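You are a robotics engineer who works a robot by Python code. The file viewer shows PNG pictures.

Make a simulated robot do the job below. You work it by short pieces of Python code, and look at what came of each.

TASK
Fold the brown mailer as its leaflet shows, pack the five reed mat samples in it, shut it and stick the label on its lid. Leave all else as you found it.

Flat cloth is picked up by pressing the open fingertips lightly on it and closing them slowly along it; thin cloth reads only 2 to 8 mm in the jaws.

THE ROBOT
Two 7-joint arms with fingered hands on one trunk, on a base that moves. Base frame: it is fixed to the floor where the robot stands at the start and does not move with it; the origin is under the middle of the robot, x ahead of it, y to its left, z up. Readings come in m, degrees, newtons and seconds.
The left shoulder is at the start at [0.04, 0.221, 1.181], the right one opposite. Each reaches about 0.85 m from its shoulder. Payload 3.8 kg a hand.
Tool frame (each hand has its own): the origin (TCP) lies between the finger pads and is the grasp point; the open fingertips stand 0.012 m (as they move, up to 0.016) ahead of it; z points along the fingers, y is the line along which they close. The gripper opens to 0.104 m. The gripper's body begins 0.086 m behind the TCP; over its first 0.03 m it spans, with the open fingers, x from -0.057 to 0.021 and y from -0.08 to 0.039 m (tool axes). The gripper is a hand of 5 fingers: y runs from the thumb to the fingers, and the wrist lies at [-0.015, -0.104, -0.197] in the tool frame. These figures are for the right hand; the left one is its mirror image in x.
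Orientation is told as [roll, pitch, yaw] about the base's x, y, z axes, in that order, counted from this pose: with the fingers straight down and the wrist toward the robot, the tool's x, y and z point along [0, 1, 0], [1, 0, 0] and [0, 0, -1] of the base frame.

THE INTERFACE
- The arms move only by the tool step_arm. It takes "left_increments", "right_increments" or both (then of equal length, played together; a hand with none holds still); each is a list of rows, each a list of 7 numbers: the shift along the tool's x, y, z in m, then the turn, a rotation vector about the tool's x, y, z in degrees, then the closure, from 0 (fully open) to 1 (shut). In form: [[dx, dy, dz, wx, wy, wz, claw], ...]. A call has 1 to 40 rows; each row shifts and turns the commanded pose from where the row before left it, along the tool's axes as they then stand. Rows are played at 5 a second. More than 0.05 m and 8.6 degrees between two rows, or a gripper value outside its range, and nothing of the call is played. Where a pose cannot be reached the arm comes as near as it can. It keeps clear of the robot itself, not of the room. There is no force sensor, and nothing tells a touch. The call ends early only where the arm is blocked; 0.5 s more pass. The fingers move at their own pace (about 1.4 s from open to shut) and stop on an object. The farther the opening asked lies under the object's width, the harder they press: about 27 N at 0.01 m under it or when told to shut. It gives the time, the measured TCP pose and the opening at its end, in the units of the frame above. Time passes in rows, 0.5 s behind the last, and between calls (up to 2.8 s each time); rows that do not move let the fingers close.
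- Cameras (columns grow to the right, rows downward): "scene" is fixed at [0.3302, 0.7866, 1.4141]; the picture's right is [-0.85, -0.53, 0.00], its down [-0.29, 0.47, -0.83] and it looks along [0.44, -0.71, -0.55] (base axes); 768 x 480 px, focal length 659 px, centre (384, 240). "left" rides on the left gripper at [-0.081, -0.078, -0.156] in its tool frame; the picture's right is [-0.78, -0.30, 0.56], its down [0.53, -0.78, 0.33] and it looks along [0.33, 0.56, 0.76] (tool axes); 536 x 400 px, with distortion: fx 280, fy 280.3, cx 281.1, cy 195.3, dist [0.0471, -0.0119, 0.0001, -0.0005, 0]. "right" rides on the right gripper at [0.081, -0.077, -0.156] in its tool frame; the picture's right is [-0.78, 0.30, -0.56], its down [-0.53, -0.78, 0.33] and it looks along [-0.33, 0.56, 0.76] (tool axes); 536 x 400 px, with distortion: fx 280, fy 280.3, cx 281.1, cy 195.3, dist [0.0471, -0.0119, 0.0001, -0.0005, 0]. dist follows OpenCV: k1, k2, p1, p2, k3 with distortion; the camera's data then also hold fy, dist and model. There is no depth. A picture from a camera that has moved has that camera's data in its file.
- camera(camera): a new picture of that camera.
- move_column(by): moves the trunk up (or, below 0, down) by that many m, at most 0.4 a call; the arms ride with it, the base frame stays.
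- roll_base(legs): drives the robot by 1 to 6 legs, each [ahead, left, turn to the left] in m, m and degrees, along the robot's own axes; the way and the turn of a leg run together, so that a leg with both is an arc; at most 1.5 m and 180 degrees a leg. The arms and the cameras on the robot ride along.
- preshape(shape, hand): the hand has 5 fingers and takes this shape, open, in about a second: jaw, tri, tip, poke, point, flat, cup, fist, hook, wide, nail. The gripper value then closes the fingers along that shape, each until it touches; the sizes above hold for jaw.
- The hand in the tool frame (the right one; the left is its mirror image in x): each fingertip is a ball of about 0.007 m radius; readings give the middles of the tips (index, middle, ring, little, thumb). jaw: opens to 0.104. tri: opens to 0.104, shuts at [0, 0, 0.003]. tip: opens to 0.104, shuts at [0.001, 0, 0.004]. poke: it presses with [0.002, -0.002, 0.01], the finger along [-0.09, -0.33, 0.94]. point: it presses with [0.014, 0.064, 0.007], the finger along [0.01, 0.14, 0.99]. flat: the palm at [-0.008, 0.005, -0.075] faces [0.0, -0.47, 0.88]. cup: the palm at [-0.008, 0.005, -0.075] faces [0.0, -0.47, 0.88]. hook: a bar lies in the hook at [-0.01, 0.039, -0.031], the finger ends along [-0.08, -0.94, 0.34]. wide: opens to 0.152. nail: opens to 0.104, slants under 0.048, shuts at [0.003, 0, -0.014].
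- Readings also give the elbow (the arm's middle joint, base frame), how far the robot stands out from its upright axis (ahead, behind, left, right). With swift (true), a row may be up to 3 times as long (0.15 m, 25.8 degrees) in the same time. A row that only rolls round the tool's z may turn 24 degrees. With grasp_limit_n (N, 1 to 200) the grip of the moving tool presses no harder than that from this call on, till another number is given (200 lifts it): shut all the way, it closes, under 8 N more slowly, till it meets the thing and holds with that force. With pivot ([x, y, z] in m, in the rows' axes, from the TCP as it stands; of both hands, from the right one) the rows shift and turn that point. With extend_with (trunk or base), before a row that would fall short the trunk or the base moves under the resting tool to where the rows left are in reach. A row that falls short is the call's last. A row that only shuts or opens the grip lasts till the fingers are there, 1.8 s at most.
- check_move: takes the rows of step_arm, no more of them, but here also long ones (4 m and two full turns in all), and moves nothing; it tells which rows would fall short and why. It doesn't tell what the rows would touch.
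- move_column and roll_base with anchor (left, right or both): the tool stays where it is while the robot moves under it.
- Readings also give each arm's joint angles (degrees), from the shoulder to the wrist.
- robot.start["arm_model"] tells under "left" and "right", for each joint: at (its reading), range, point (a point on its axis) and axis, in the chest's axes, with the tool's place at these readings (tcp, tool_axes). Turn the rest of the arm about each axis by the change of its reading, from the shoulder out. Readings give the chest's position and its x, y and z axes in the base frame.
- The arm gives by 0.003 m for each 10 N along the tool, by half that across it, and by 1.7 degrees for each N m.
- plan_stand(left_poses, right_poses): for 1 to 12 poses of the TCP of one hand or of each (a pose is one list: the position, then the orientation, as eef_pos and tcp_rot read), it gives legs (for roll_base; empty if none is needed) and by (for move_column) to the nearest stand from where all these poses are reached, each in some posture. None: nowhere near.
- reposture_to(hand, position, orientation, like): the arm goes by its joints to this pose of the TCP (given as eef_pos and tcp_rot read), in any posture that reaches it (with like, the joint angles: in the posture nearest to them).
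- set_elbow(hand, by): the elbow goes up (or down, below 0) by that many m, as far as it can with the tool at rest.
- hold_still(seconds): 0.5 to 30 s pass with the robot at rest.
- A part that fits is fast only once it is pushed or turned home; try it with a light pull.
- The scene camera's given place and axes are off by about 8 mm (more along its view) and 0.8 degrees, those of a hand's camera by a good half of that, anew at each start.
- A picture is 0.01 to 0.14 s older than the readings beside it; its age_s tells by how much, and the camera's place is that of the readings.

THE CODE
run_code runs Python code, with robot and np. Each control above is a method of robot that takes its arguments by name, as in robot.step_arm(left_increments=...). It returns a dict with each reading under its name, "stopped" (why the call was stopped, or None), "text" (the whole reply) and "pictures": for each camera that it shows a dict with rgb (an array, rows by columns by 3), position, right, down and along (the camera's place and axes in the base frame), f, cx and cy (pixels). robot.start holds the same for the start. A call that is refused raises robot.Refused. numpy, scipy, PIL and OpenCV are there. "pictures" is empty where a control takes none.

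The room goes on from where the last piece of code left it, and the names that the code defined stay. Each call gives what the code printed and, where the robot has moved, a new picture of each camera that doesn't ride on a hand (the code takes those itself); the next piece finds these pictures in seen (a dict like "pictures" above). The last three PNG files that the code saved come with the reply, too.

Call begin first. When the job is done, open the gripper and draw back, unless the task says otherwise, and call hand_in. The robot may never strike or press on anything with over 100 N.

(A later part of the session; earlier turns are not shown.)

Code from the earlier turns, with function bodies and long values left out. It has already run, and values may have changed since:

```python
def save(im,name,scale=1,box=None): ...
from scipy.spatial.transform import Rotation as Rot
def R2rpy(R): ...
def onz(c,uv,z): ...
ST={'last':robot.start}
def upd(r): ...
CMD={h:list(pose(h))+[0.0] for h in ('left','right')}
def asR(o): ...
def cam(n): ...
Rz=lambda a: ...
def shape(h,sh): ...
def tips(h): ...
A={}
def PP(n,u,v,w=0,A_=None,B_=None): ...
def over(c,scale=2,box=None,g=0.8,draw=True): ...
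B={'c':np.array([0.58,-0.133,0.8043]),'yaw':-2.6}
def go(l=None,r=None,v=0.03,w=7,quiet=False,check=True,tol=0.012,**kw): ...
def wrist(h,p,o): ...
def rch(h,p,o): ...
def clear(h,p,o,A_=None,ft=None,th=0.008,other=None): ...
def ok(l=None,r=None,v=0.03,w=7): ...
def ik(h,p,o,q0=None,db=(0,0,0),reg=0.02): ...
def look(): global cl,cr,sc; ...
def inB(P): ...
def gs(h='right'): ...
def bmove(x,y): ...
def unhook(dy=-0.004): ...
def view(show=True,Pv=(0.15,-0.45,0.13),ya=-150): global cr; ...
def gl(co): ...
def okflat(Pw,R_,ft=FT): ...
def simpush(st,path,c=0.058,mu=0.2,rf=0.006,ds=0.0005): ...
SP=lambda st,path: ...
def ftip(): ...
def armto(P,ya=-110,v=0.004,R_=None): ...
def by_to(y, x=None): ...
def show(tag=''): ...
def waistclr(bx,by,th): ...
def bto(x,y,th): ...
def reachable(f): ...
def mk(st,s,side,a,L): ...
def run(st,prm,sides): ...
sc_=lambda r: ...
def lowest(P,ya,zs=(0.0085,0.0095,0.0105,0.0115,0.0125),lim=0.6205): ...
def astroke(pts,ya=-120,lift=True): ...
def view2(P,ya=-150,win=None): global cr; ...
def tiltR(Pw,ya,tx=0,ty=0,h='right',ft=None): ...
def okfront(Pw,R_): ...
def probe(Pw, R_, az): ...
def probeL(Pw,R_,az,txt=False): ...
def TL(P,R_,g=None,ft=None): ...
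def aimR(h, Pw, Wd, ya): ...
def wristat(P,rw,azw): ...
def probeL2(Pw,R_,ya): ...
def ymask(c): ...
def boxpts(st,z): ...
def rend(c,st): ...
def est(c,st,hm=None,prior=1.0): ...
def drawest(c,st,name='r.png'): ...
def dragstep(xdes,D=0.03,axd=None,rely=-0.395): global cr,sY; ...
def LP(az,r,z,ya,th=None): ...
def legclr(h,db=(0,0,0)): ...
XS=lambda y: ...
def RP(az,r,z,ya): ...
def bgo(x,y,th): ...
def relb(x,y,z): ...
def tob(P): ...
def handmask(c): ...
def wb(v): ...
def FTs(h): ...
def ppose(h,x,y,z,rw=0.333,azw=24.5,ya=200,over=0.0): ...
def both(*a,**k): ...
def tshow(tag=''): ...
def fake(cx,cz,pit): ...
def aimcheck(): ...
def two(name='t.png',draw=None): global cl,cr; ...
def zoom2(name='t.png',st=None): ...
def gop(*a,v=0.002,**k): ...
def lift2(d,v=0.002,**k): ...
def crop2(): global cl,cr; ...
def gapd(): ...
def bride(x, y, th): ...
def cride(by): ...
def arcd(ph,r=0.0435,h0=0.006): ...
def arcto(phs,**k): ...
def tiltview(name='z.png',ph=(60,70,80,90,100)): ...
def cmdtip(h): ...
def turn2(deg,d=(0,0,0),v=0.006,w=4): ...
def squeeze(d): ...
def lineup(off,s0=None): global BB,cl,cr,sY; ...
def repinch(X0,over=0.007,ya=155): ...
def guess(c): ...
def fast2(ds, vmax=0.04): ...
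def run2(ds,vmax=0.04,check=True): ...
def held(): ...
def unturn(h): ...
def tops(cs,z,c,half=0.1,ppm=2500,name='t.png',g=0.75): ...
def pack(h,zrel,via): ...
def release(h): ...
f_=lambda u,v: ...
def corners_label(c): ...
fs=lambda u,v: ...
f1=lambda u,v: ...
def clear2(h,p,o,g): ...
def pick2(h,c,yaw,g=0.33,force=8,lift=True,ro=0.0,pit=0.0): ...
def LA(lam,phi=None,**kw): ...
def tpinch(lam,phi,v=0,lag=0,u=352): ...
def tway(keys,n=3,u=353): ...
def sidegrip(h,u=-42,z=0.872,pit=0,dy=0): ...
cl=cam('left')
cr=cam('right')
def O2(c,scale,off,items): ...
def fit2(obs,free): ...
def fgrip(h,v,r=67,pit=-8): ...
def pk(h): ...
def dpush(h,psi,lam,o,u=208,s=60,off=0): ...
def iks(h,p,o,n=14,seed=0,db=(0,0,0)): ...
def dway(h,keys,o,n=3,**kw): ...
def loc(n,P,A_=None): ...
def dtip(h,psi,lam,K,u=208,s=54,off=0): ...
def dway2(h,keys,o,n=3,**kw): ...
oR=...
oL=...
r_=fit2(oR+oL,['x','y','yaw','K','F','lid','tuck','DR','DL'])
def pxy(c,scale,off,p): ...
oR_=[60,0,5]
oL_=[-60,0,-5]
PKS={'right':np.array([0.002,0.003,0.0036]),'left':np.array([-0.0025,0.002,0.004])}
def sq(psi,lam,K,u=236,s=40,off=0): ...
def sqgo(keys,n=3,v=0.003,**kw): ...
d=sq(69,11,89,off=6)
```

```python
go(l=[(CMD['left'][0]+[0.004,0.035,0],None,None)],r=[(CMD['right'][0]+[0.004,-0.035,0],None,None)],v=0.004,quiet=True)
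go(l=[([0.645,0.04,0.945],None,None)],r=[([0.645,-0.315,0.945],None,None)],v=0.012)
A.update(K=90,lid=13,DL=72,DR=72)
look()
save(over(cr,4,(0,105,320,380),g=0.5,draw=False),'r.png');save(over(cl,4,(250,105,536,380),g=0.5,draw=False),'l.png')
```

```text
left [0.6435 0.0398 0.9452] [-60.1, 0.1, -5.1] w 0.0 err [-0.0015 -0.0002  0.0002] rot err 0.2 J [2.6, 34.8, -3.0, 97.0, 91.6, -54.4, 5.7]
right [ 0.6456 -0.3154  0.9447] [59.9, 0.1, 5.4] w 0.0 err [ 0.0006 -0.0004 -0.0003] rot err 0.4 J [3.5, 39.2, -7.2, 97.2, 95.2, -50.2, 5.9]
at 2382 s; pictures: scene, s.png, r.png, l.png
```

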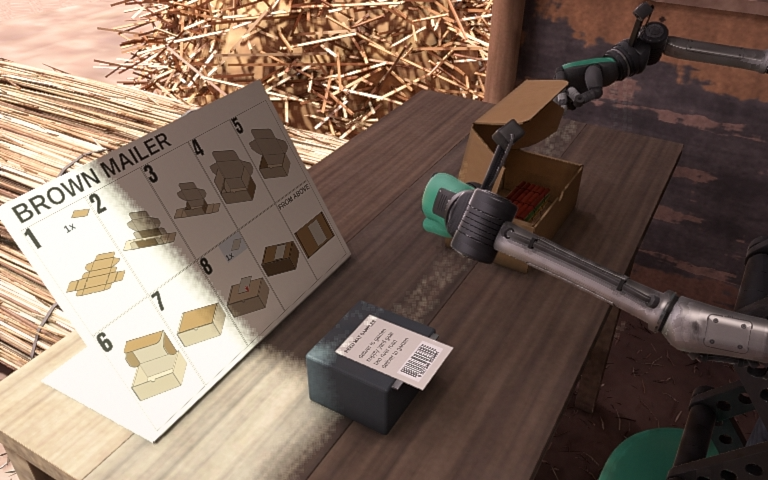

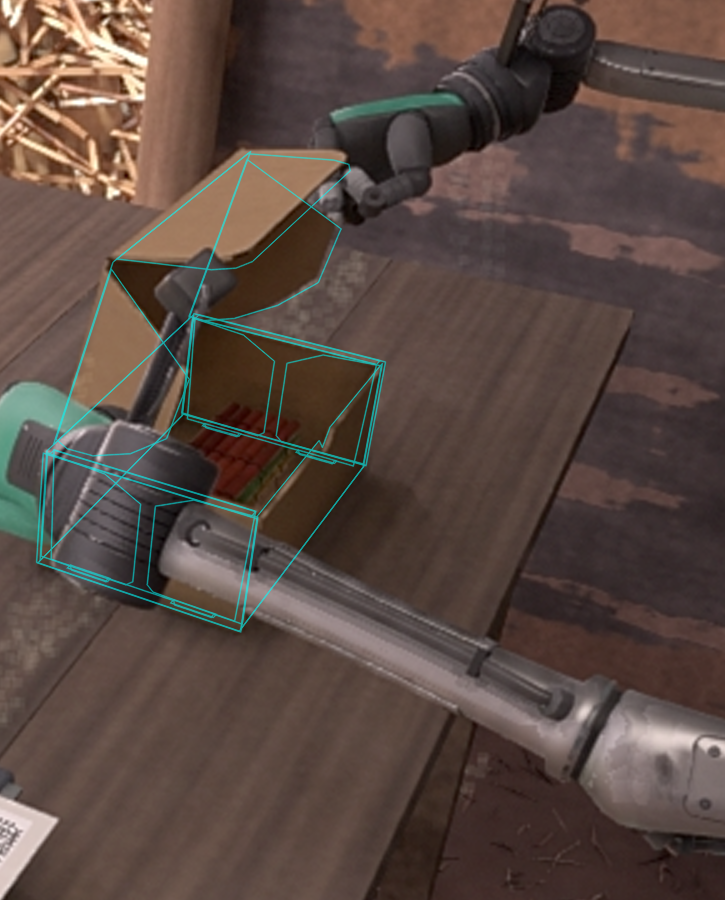

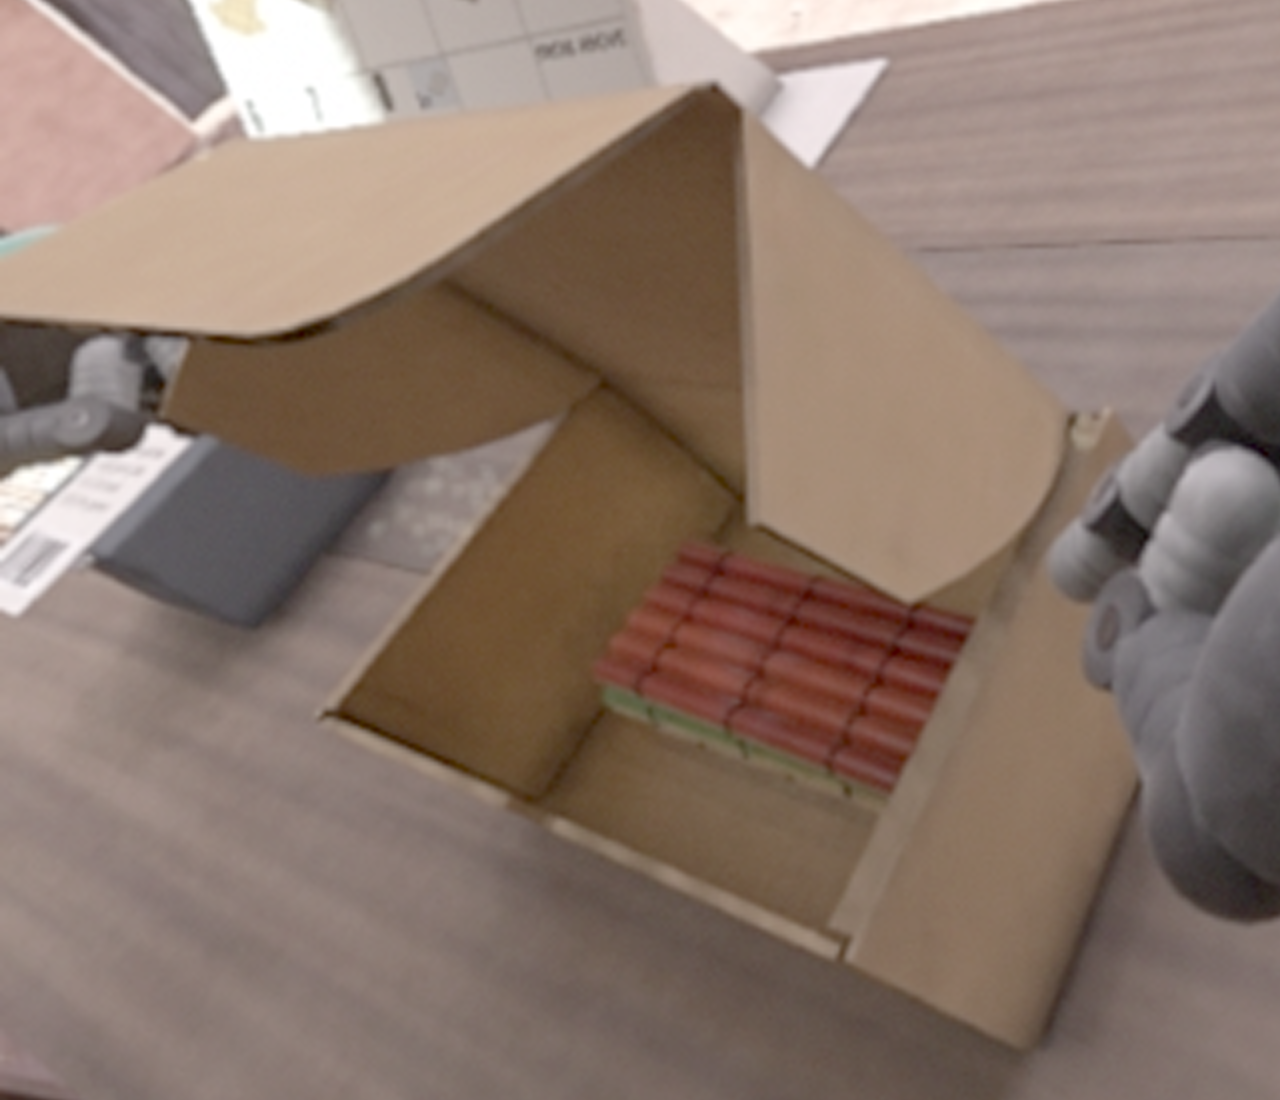

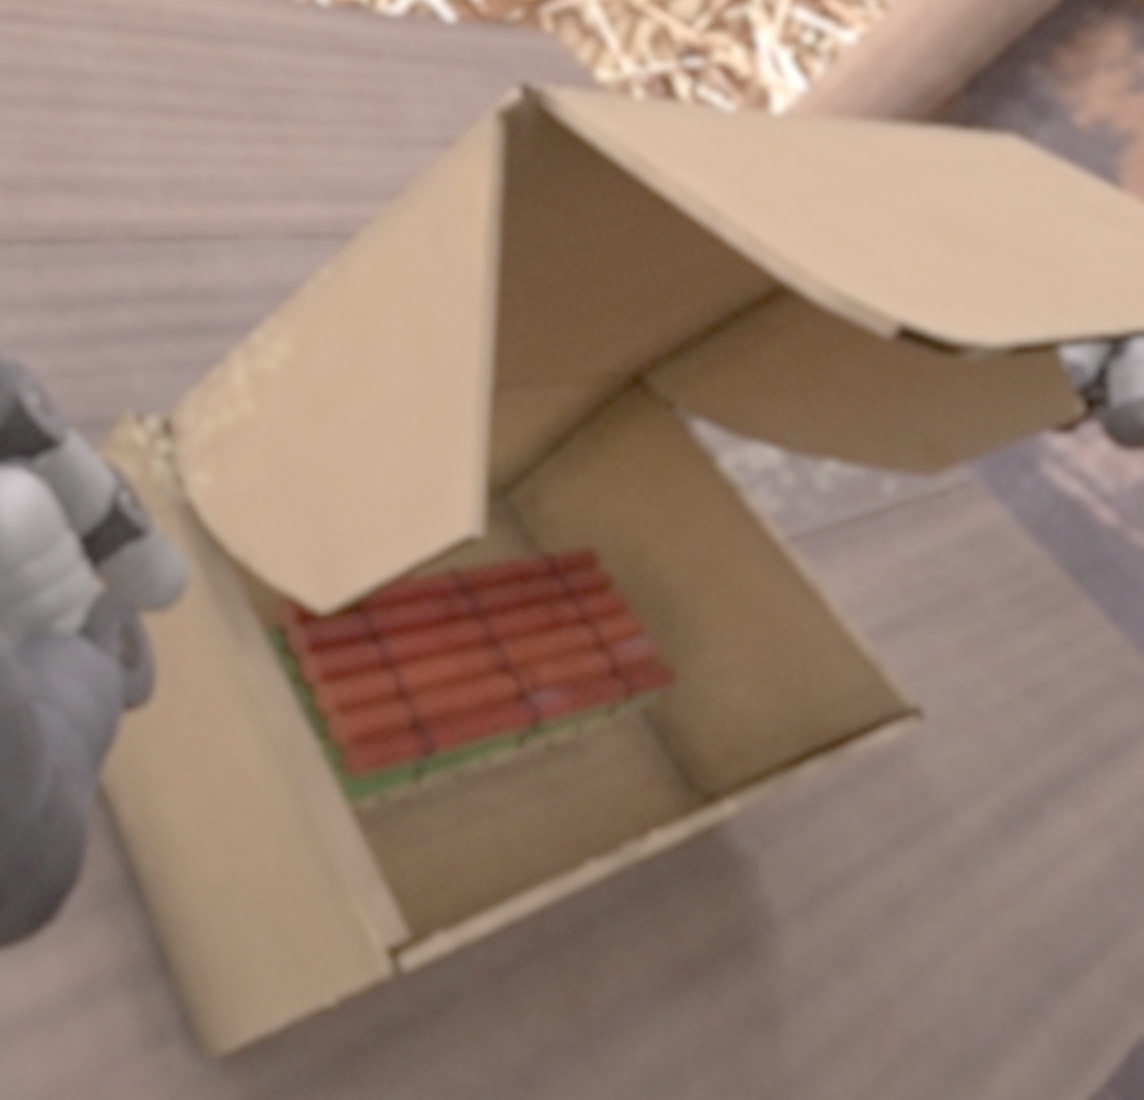

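```python
oR=O2(cr,4,(0,105),[('lid',288.5,-105,-1,714,86),('DR',255,-179,-1,753,523),('DR',212,-179,-1,908,603),('DL',255,179,0,162,415),('DL',212,179,0,312,477),('SR',-71,-117,-2,1025,1052),('SR',-71,-200,-2,848,958),('SR',71,-200,-2,1110,410),('F',-153,-114,-1,838,953),('F',-153,114,-1,322,716),('tuck',359,-94,-1,290,330)])
oL=O2(cl,4,(250,105),[('lid',288.5,105,-1,525,88),('DL',255,179,-1,478,537),('DL',212,179,-1,325,612),('DR',255,-179,0,1085,415),('DR',212,-179,0,930,473),('SL',-71,117,-2,218,1060),('SL',-71,200,-2,388,968),('SL',71,200,-2,128,413),('F',-153,114,-1,402,963),('F',-153,-114,-1,918,716),('tuck',359,94,-1,895,332),('lid',288.5,-100,-2,1012,135)])
r_=fit2(oR+oL,['x','y','yaw','K','F','lid','tuck','DR','DL'])
def trift(h,w):  # fingertips of the tri shape at opening w
    f=np.array([[0.0087,w/2+0.007,0.004],[-0.0087,w/2+0.007,0.004],[-0.025,-0.007,-0.056],[-0.036,-0.008,-0.061],[0,-w/2-0.008,0.003]])
    return f*(np.array([-1,1,1]) if h=='left' else 1)
def twoc(psi,lam,K,gap=1,ut=238,s=44,uf=305,vf=-74):
    AA=dict(A,K=K,lid=90+lam-K,DR=psi,DL=psi)
    Pt=PP('DR',ut,-(103.5+s),-9.9,AA);Pf=PP('tuck',uf,vf,-9.4-gap,AA)
    y=(Pf-Pt);d=np.linalg.norm(y);y/=d
    z=Rz(B['yaw'])@np.array([0,1.,0]);z=z-y*(z@y);z/=np.linalg.norm(z);x=np.cross(y,z)
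    R_=np.stack([x,y,z],1);w=d-0.015
    return Pt-R_@trift('right',w)[4],R_,w,AA
q=None
for k in [(94,13,90),(94,25,91),(94,35,91),(94,45,91)]:
    p,R_,w,AA=twoc(*k)
    if q is None: sol=iks('right',p,R_);print([(a.round(0).tolist(),round(m)) for a,m in sol]);q=sol[0][0]
    q,e,m=ik('right',p,R_,q)
    print(k,p.round(3),np.round(R2rpy(R_)),round(w,4),q.round(0),round(m),'wrist',wrist('right',p,R_).round(3),rch('right',p,R_),clear('right',p,R_,AA,ft=trift('right',w),th=0.025))
```

```text
{'x': 64.81, 'y': -13.76, 'yaw': -0.06, 'K': 89.32, 'F': 90.39, 'lid': 12.78, 'tuck': 68.97, 'DR': 69.78, 'DL': 71.54} lam 12.1 res [7.7 1.3 2.3 0.4 1.7 1.2 4.1 2.4 5.7 2.8 6.2 3.3 1.1 0.7 1.3 0.6 2.2 0.7 1.7 1.9 3.2 3.7 3.3]
[([49.0, 39.0, -65.0, 60.0, -9.0, 75.0, 80.0], 40), ([43.0, 37.0, -54.0, 60.0, -18.0, 76.0, 84.0], 39), ([30.0, 18.0, -10.0, 60.0, 121.0, -88.0, -80.0], 27), ([76.0, 39.0, -118.0, 60.0, -148.0, -79.0, -120.0], 16)]
(94, 13, 90) [ 0.665 -0.232  0.998] [ 28. -61.  65.] 0.0673 [ 49.  39. -65.  60.  -9.  75.  80.] 40 wrist [ 0.677 -0.455  0.988] 0.566 middle3/tuck:0 thumb3/DR:0 index3/tuck:1 middle3/lid:5 ring2/lid:9 ring2/DR:11 ring1/lid:12
(94, 25, 91) [ 0.641 -0.232  0.984] [  3. -64.  87.] 0.0673 [ 44.  42. -63.  65. -10.  75.  67.] 40 wrist [ 0.656 -0.455  0.977] 0.554 middle3/tuck:0 thumb3/DR:0 index3/tuck:1 middle3/lid:5 ring2/lid:9 ring2/DR:11 ring1/lid:12
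(94, 35, 91) [ 0.626 -0.232  0.97 ] [-19. -63. 107.] 0.0673 [ 42.  43. -63.  68. -11.  76.  55.] 39 wrist [ 0.641 -0.455  0.965] 0.548 middle3/tuck:0 thumb3/DR:0 index3/tuck:1 middle3/lid:5 ring2/lid:9 ring2/DR:11 ring1/lid:12
(94, 45, 91) [ 0.613 -0.232  0.953] [-37. -58. 123.] 0.0673 [ 40.  44. -64.  68. -12.  77.  44.] 38 wrist [ 0.629 -0.455  0.951] 0.546 middle3/tuck:0 thumb3/DR:0 index3/tuck:1 middle3/lid:5 ring2/lid:9 ring2/DR:11 ring1/lid:12
at 2382 s; pictures: none, as the robot has not moved
```

```python
def twoc(psi,lam,K,gap=1,ut=238,s=44,uf=305,vf=-70,sw=20):
    AA=dict(A,K=K,lid=90+lam-K,DR=psi,DL=psi)
    Pt=PP('DR',ut,-(103.5+s),-9.9,AA);Pf=PP('tuck',uf,vf,-9.4-gap,AA)
    y=(Pf-Pt);d=np.linalg.norm(y);y/=d
    z=Rz(B['yaw'])@np.array([0,1.,0]);z=z-y*(z@y);z/=np.linalg.norm(z);x=np.cross(y,z)
    R_=np.stack([x,y,z],1)@Rot.from_rotvec([0,-np.radians(sw),0]).as_matrix();w=d-0.015
    return Pt-R_@trift('right',w)[4],R_,w,AA
for sw in (0,20,30):
  q=np.array([30,18,-10,60,121,-88,-80.])
  for k in [(94,13,90),(94,45,91)]:
    p,R_,w,AA=twoc(*k,sw=sw)
    q,e,m=ik('right',p,R_,q)
    print(sw,k,p.round(3),R_[:,2].round(2),round(w,4),q.round(0),round(e,1),round(m),'wrist',wrist('right',p,R_).round(3),rch('right',p,R_),clear('right',p,R_,AA,ft=trift('right',w),th=0.025))
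  p,R_,w,AA=twoc(94,13,90,sw=sw)
  wp=[([0.62,-0.36,1.0],None,None),(p+[0,-0.06,0.01],R_,None),(p,R_,None)]+[(twoc(94,l,91,sw=sw)[:2])+(None,) for l in (25,35,45)]
  print(ok(r=wp))
```

```text
0 (94, 13, 90) [ 0.665 -0.23   0.998] [-0.11  0.88 -0.47] 0.0691 [ 30.  19. -11.  62. 120. -88. -79.] 0.0 27 wrist [ 0.68  -0.453  0.997] 0.563 middle3/tuck:0 thumb3/DR:0 index3/tuck:1 middle3/lid:5 ring2/lid:7 ring2/DR:8 ring3/DR:10
0 (94, 45, 91) [ 0.613 -0.23   0.953] [ 0.15  0.88 -0.45] 0.0691 [  19.   22.  -12.   71.  122.  -90. -114.] 0.0 25 wrist [ 0.626 -0.453  0.96 ] 0.538 middle3/tuck:0 thumb3/DR:0 index3/tuck:1 middle3/lid:5 ring2/lid:7 ring2/DR:8 ring3/DR:10
True
20 (94, 13, 90) [ 0.664 -0.23   0.998] [ 0.23  0.82 -0.52] 0.0691 [ 14.  17.  -3.  85. 111. -70. -82.] 0.0 40 wrist [ 0.611 -0.447  1.01 ] 0.498 index3/tuck:0 thumb3/DR:0 middle3/tuck:1 middle3/lid:6 ring2/lid:13 index2/tuck:15 ring2/DR:16
20 (94, 45, 91) [ 0.612 -0.23   0.952] [ 0.47  0.82 -0.32] 0.0691 [   4.   13.    1.   83.  119.  -81. -124.] 0.0 34 wrist [ 0.561 -0.447  0.935] 0.503 index3/tuck:0 thumb3/DR:0 middle3/tuck:1 middle3/lid:6 ring2/lid:13 index2/tuck:15 ring2/DR:16
True
30 (94, 13, 90) [ 0.663 -0.23   0.998] [ 0.39  0.76 -0.52] 0.0691 [  7.  16.  -1.  94. 108. -62. -85.] 0.0 39 wrist [ 0.578 -0.436  1.012] 0.467 index3/tuck:-1 thumb3/DR:0 middle3/tuck:2 middle3/lid:7 index2/tuck:14 thumb2/DR:17 ring2/tuck:17
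30 (94, 45, 91) [ 0.612 -0.23   0.952] [ 0.61  0.76 -0.23] 0.0691 [  -1.    9.    4.   87.  119.  -78. -132.] 0.0 32 wrist [ 0.532 -0.436  0.919] 0.492 index3/tuck:-1 thumb3/DR:0 middle3/tuck:2 middle3/lid:7 index2/tuck:14 thumb2/DR:17 ring2/tuck:17
True
at 2382 s; pictures: scene
```

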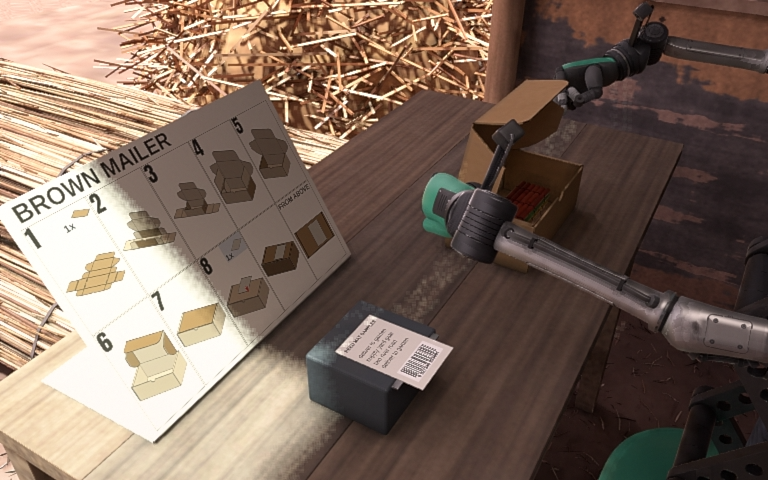

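```python
p,R_,w,AA=twoc(94,12.5,89.5,sw=17)
go(r=[([0.62,-0.37,1.0],None,None)],quiet=True)
shape('right','tri');go(r=[(None,None,1-w/0.104)],grasp_limit_n=200,quiet=True)
go(r=[(p+[0,-0.09,0.01],R_,None)],w=5)
gs('right');print(trift('right',w)[[0,1,4]]*1000)
go(r=[(p+[0.004,-0.03,0.003],R_,None)],v=0.01)
print(ST['last']['right_elbow'])
for n,i in (('tuck',0),('tuck',1),('DR',4)): print(n,loc(n,tips('right')[i]))
look()
```

```text
right [ 0.6657 -0.3205  1.0082] [10.5, -58.6, 66.1] w 0.071 err [ 0.0003 -0.0004 -0.0003] rot err 0.2 J [18.7, 23.2, 3.9, 75.4, 116.6, -83.2, -80.7]
w 0.0710 tips [[8.2, 41.6, 4.2], [-9.5, 42.0, 3.8], [0.2, -43.1, 3.4]] z [1.0423 1.0412 0.9697] t 2388.8
[[  8.7     41.5744   4.    ]
 [ -8.7     41.5744   4.    ]
 [  0.     -42.5744   3.    ]]
right [ 0.6693 -0.2597  1.0016] [10.8, -58.6, 65.9] w 0.071 err [-0.0001  0.0004  0.0001] rot err 0.3 J [17.8, 19.1, -1.0, 79.2, 113.7, -76.6, -80.5]
[0.296, -0.4562, 1.0131]
tuck [310.5 -96.7 -12.7]
tuck [ 293.4 -101.3  -14.1]
DR [ 239.3 -154.8  -19.6]
at 2391 s; pictures: scene, l.png, r.png, s.png
```

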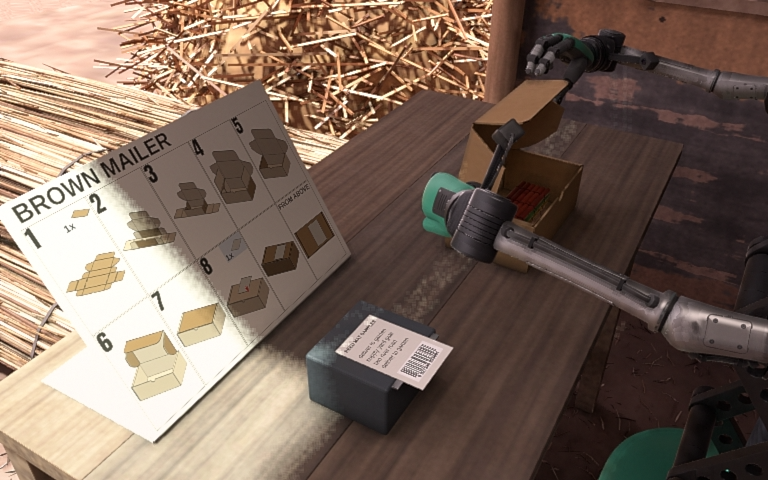

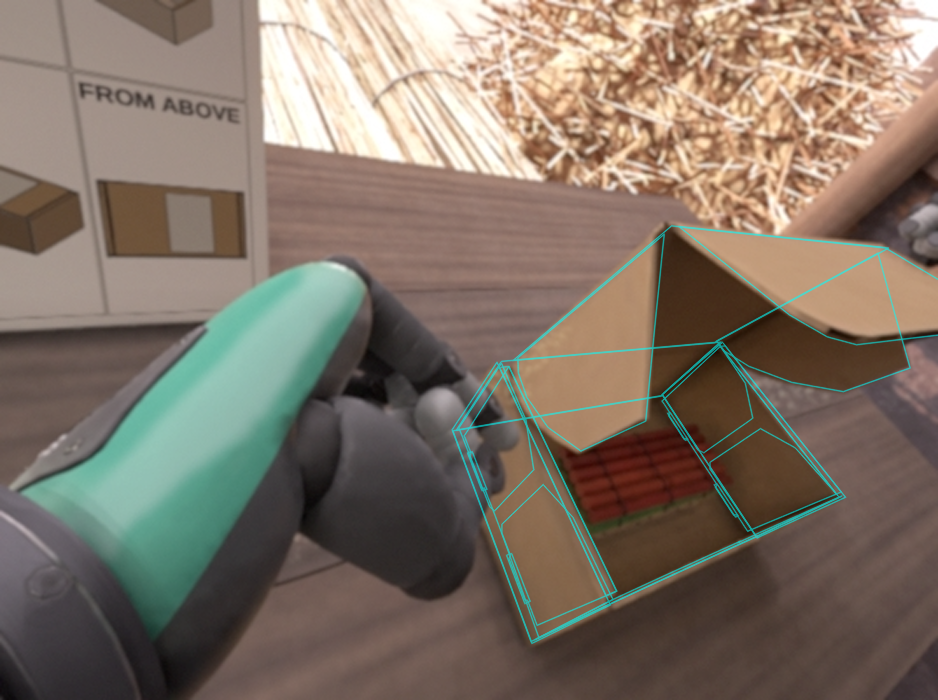

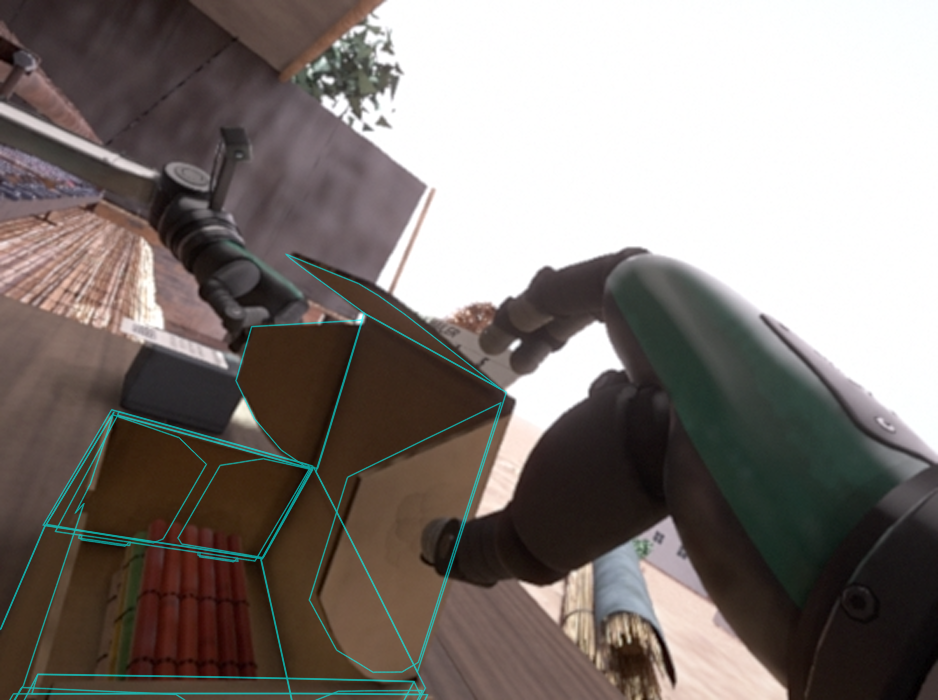

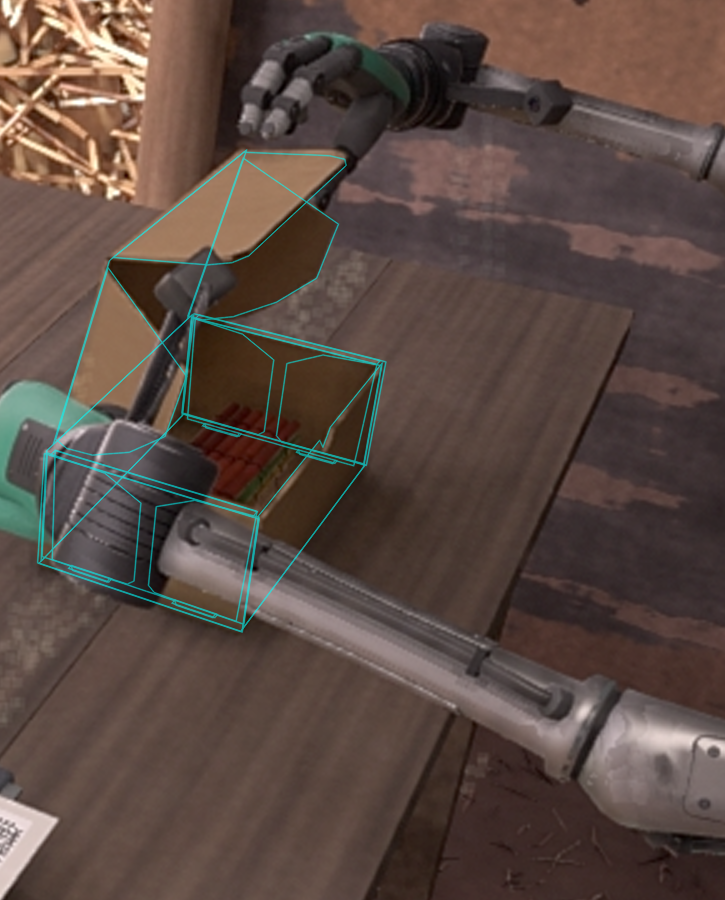

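```python
def both(keys,n=3,v=0.002,w=2):
    L,R__=[],[]
    for a_,b_ in zip(keys[:-1],keys[1:]):
        for t in np.linspace(0,1,n+1)[1:]:
            k=np.array(a_)*(1-t)+np.array(b_)*t
            L.append(sq(*k,s=44)['left']);p,R_,_,_=twoc(k[0]+1,k[1],k[2],sw=17);R__.append((p,R_,None))
    go(l=L,r=R__,v=v,w=w)
p,R_,w,AA=twoc(94,12.5,89.5,sw=17)
go(l=[sq(71,12.5,89.5,s=44,off=6)['left']],r=[(p+[0.004,-0.024,0.002],R_,None)],v=0.012,quiet=True)
go(l=[sq(82,12.5,89.5,s=44)['left'],sq(93,12.5,89.5,s=44)['left']],r=[(p+[0.001,-0.009,0.001],R_,None),(p,R_,None)],v=0.002)
cl0=cam('left');cr0=cam('right')
both([(93,12.5,89.5),(93,26,90)]);gs('left');gs('right')
A.update(K=90,lid=24,DL=92,DR=92)
look()
```

```text
left [ 0.6567 -0.0213  0.9582] [-60.1, 0.1, -5.1] w 0.0 err [ 0.0006  0.0009 -0.0004] rot err 0.2 J [7.2, 31.8, -10.3, 100.4, 82.3, -50.4, 15.6]
right [ 0.6643 -0.2306  0.9989] [10.6, -58.6, 66.1] w 0.0702 err [-0.0011 -0.0005  0.0004] rot err 0.3 J [16.5, 16.7, -2.8, 81.8, 111.5, -73.6, -80.2]
left [ 0.6389 -0.0213  0.9427] [-60.1, 0.1, -5.1] w 0.0 err [-0.0016  0.0008  0.0004] rot err 0.2 J [3.3, 31.7, -9.5, 101.5, 83.1, -49.0, 13.0]
right [ 0.6399 -0.2302  0.9824] [-16.2, -61.5, 89.3] w 0.0672 err [-0.0004 -0.0002 -0.0006] rot err 0.2 J [10.9, 14.5, 0.2, 84.3, 113.2, -77.5, -96.4]
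w 0.0000 tips [[-2.2, 0.9, 3.2], [8.8, -3.6, -47.9], [-6.4, -2.7, -40.4]] z [0.943  0.959  0.9684] t 2398.3
w 0.0672 tips [[8.1, 39.9, 4.3], [-8.3, 38.7, 4.4], [0.5, -38.0, 4.0]] z [1.0144 1.0155 0.9471] t 2398.3
at 2398 s; pictures: scene, l.png, r.png, s.png
```

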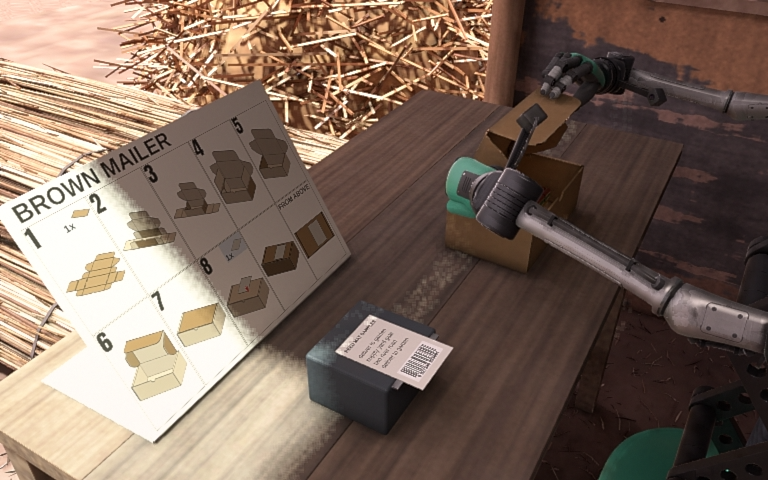

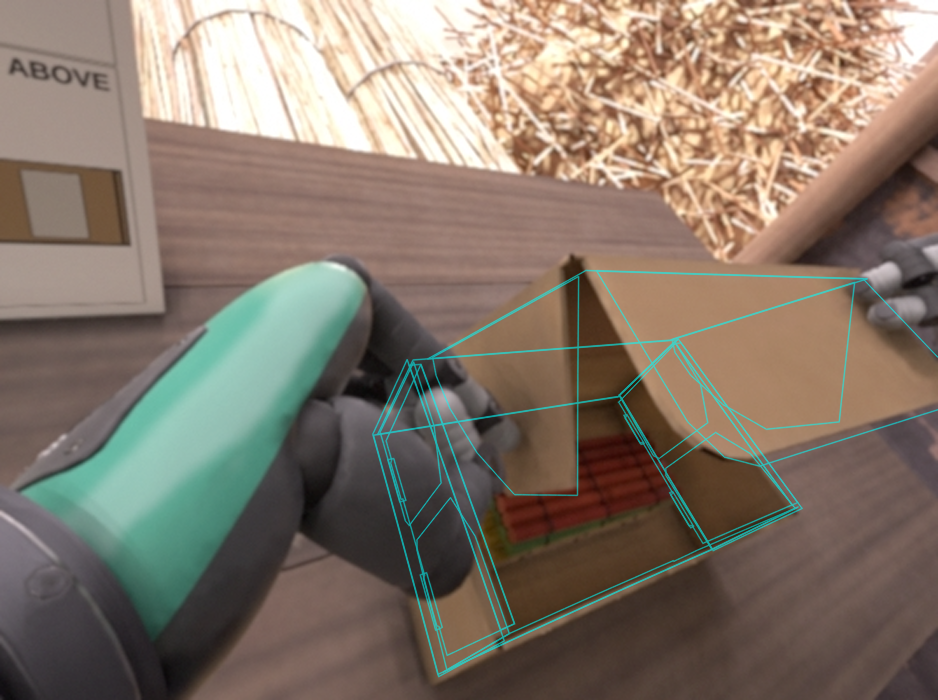

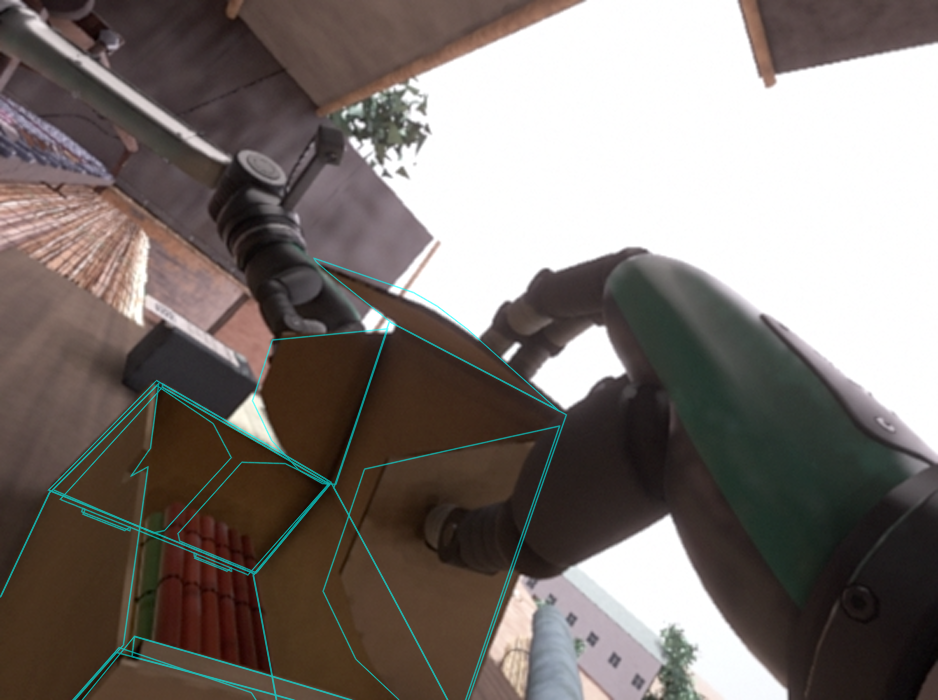

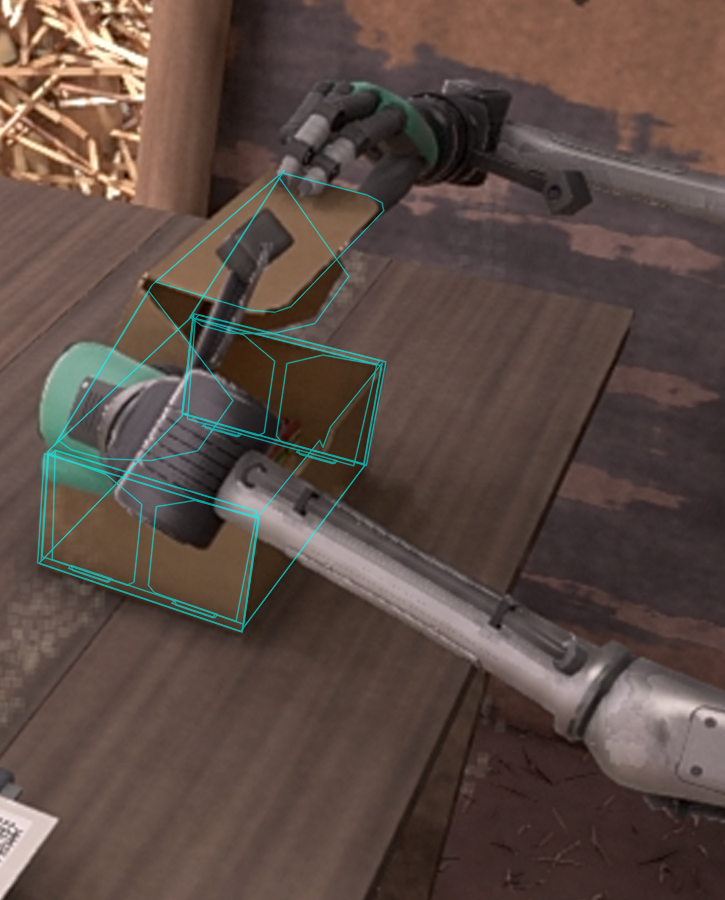

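```python
both([(93,26,90),(94,30,90),(94,38,90)]);gs('left');gs('right')
A.update(K=90,lid=34,DL=92,DR=92)
look()
save(over(cr,3,(0,130,360,400),g=0.45,draw=False),'r.png')
```

```text
left [ 0.6308 -0.0221  0.9248] [-60.1, 0.1, -5.1] w 0.0 err [ 0.0001  0.0008 -0.0005] rot err 0.2 J [1.1, 31.1, -9.5, 101.0, 83.9, -47.9, 10.1]
right [ 0.6218 -0.2311  0.9661] [-40.1, -59.9, 110.0] w 0.0674 err [-0.0004 -0.0015  0.0014] rot err 0.2 J [7.6, 12.3, 2.2, 83.3, 114.6, -82.2, -111.6]
w 0.0000 tips [[-3.1, 0.3, 2.2], [8.8, -3.6, -47.9], [-6.4, -2.7, -40.4]] z [0.9264 0.9411 0.9505] t 2402.0
w 0.0674 tips [[8.4, 41.0, 3.8], [-9.2, 40.5, 4.0], [0.2, -40.9, 2.9]] z [0.9974 1.0026 0.9295] t 2402.0
at 2402 s; pictures: scene, l.png, s.png, r.png
```

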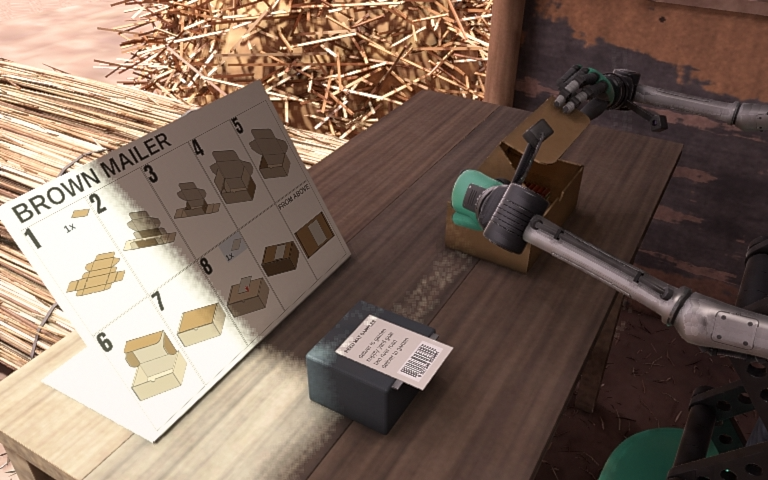

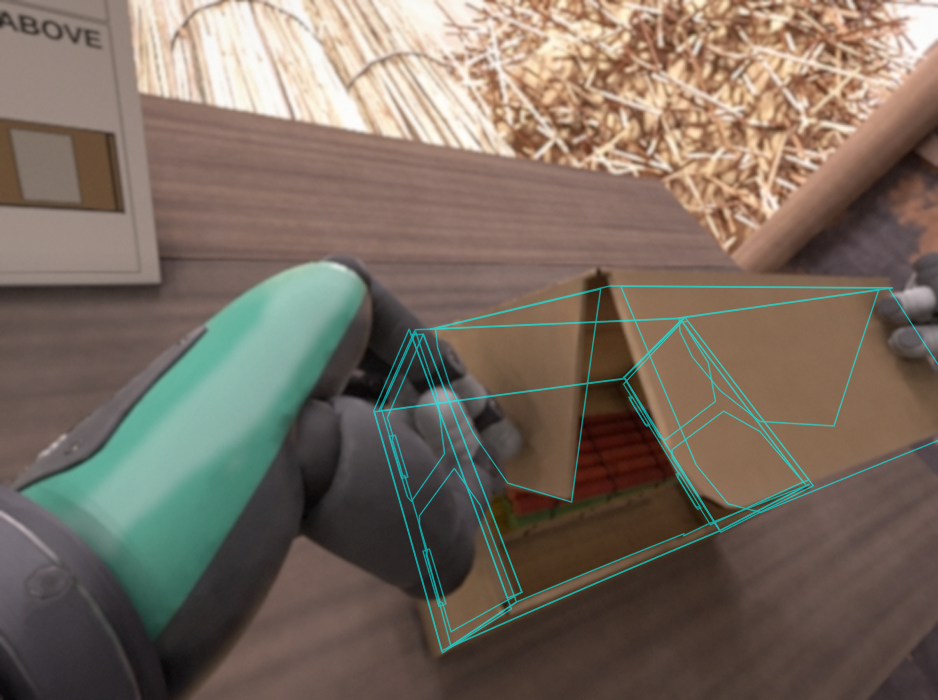

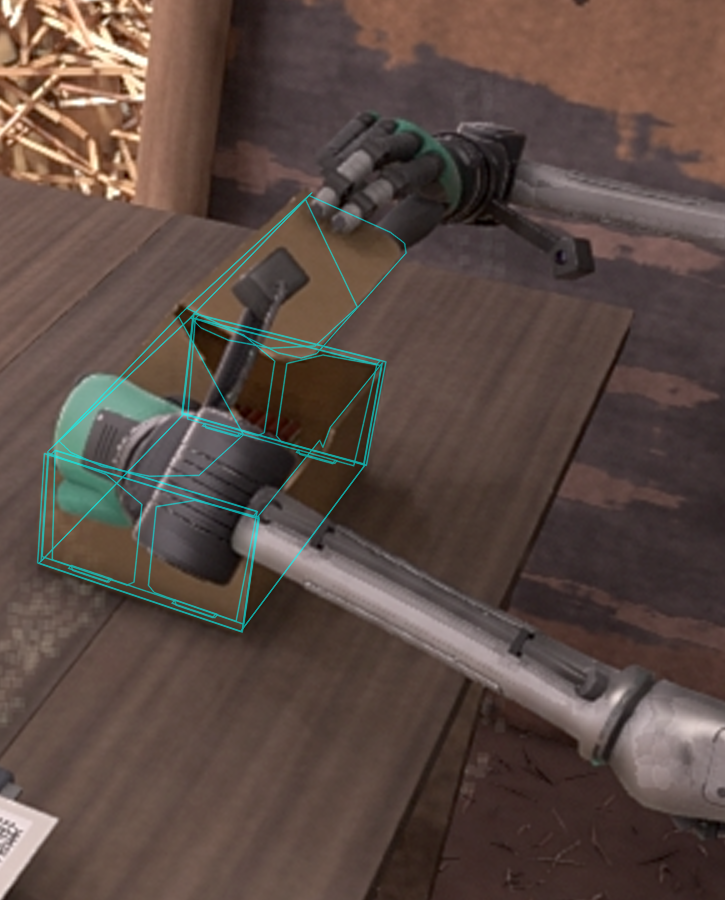

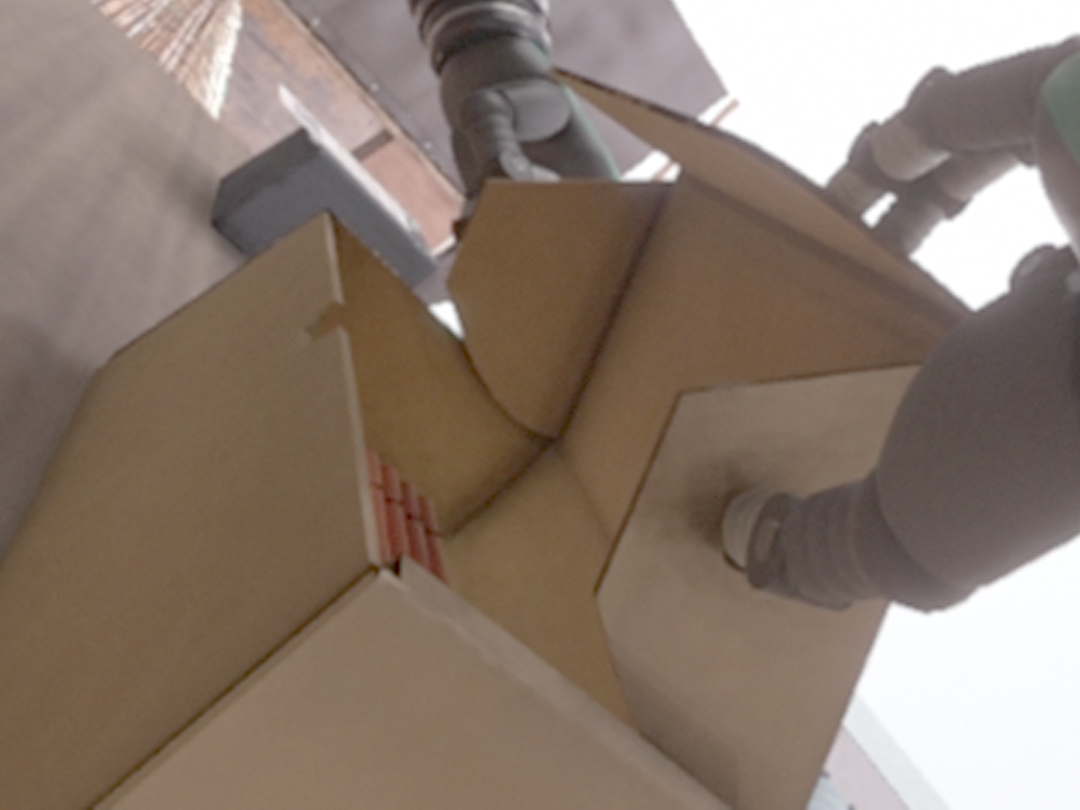

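```python
for k in [(93,44,90),(93,51,90)]:
    p,R_,w,AA=twoc(*k,sw=17);print(clear('right',p,R_,AA,th=0.02),'|',clear('left',*sq(*k,s=44)['left'][:2],AA,th=0.02))
both([(94,38,90),(93,44,90),(92,52,90)]);gs('left');gs('right')
cr0=cam('right')
go(l=[(CMD['left'][0]+[0,0.02,0.003],None,None)],r=[(CMD['right'][0]+[0,-0.012,0],None,None)],v=0.004,quiet=True)
upd(robot.hold_still(seconds=5))
p,R_=CMD['right'][:2]
go(l=[(CMD['left'][0]+[0.01,0.04,0.015],None,None)],r=[(p+[0.0,-0.015,0.02],None,None),(p+[-0.005,-0.06,0.035],None,None)],v=0.006)
A.update(K=90,lid=42,DL=89,DR=89)
look()
save(np.hstack([over(cr0,2,(0,60,360,400),g=0.45,draw=False),over(cr,2,(0,60,360,400),g=0.45)]),'r.png')
```

```text
thumb3/DR:-1 index3/tuck:0 middle3/tuck:0 middle3/lid:5 ring2/lid:12 ring2/DR:15 index2/tuck:15 | index3/DL:1 index2/DL:8
thumb3/DR:-1 index3/tuck:0 middle3/tuck:0 middle3/lid:5 thumb3/TR:11 ring2/lid:12 thumb3/IR:13 | index3/DL:1 index2/DL:8 index3/TL:10 index3/IL:12 index3/SL:13 index2/TL:17 index3/eFL:17
left [ 0.6244 -0.0209  0.9034] [-60.1, 0.1, -5.1] w 0.0 err [ 0.      0.0005 -0.0002] rot err 0.2 J [-0.4, 29.9, -9.5, 98.8, 85.3, -47.0, 5.7]
right [ 0.6055 -0.2322  0.9392] [-62.0, -51.9, 128.1] w 0.0677 err [-0.001  -0.0018 -0.0002] rot err 0.3 J [5.9, 12.5, 1.4, 79.6, 116.9, -86.7, -131.1]
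w 0.0000 tips [[-4.1, -7.9, 0.1], [8.8, -3.6, -47.9], [-6.4, -2.7, -40.4]] z [0.9069 0.9197 0.9291] t 2406.3
w 0.0677 tips [[8.4, 41.0, 3.8], [-9.3, 41.1, 3.8], [0.2, -40.9, 2.9]] z [0.9658 0.9755 0.9061] t 2406.3
left [0.6341 0.0378 0.9207] [-60.1, 0.1, -5.1] w 0.0 err [-0.0003 -0.0008 -0.0009] rot err 0.2 J [0.5, 33.8, -3.4, 95.7, 92.6, -53.0, 2.0]
right [ 0.6015 -0.3029  0.9737] [-61.8, -51.9, 127.9] w 0.0703 err [-0.     -0.0005 -0.0007] rot err 0.2 J [5.4, 18.4, 8.0, 82.3, 121.6, -91.8, -125.2]
at 2417 s; pictures: scene, l.png, s.png, r.png
```

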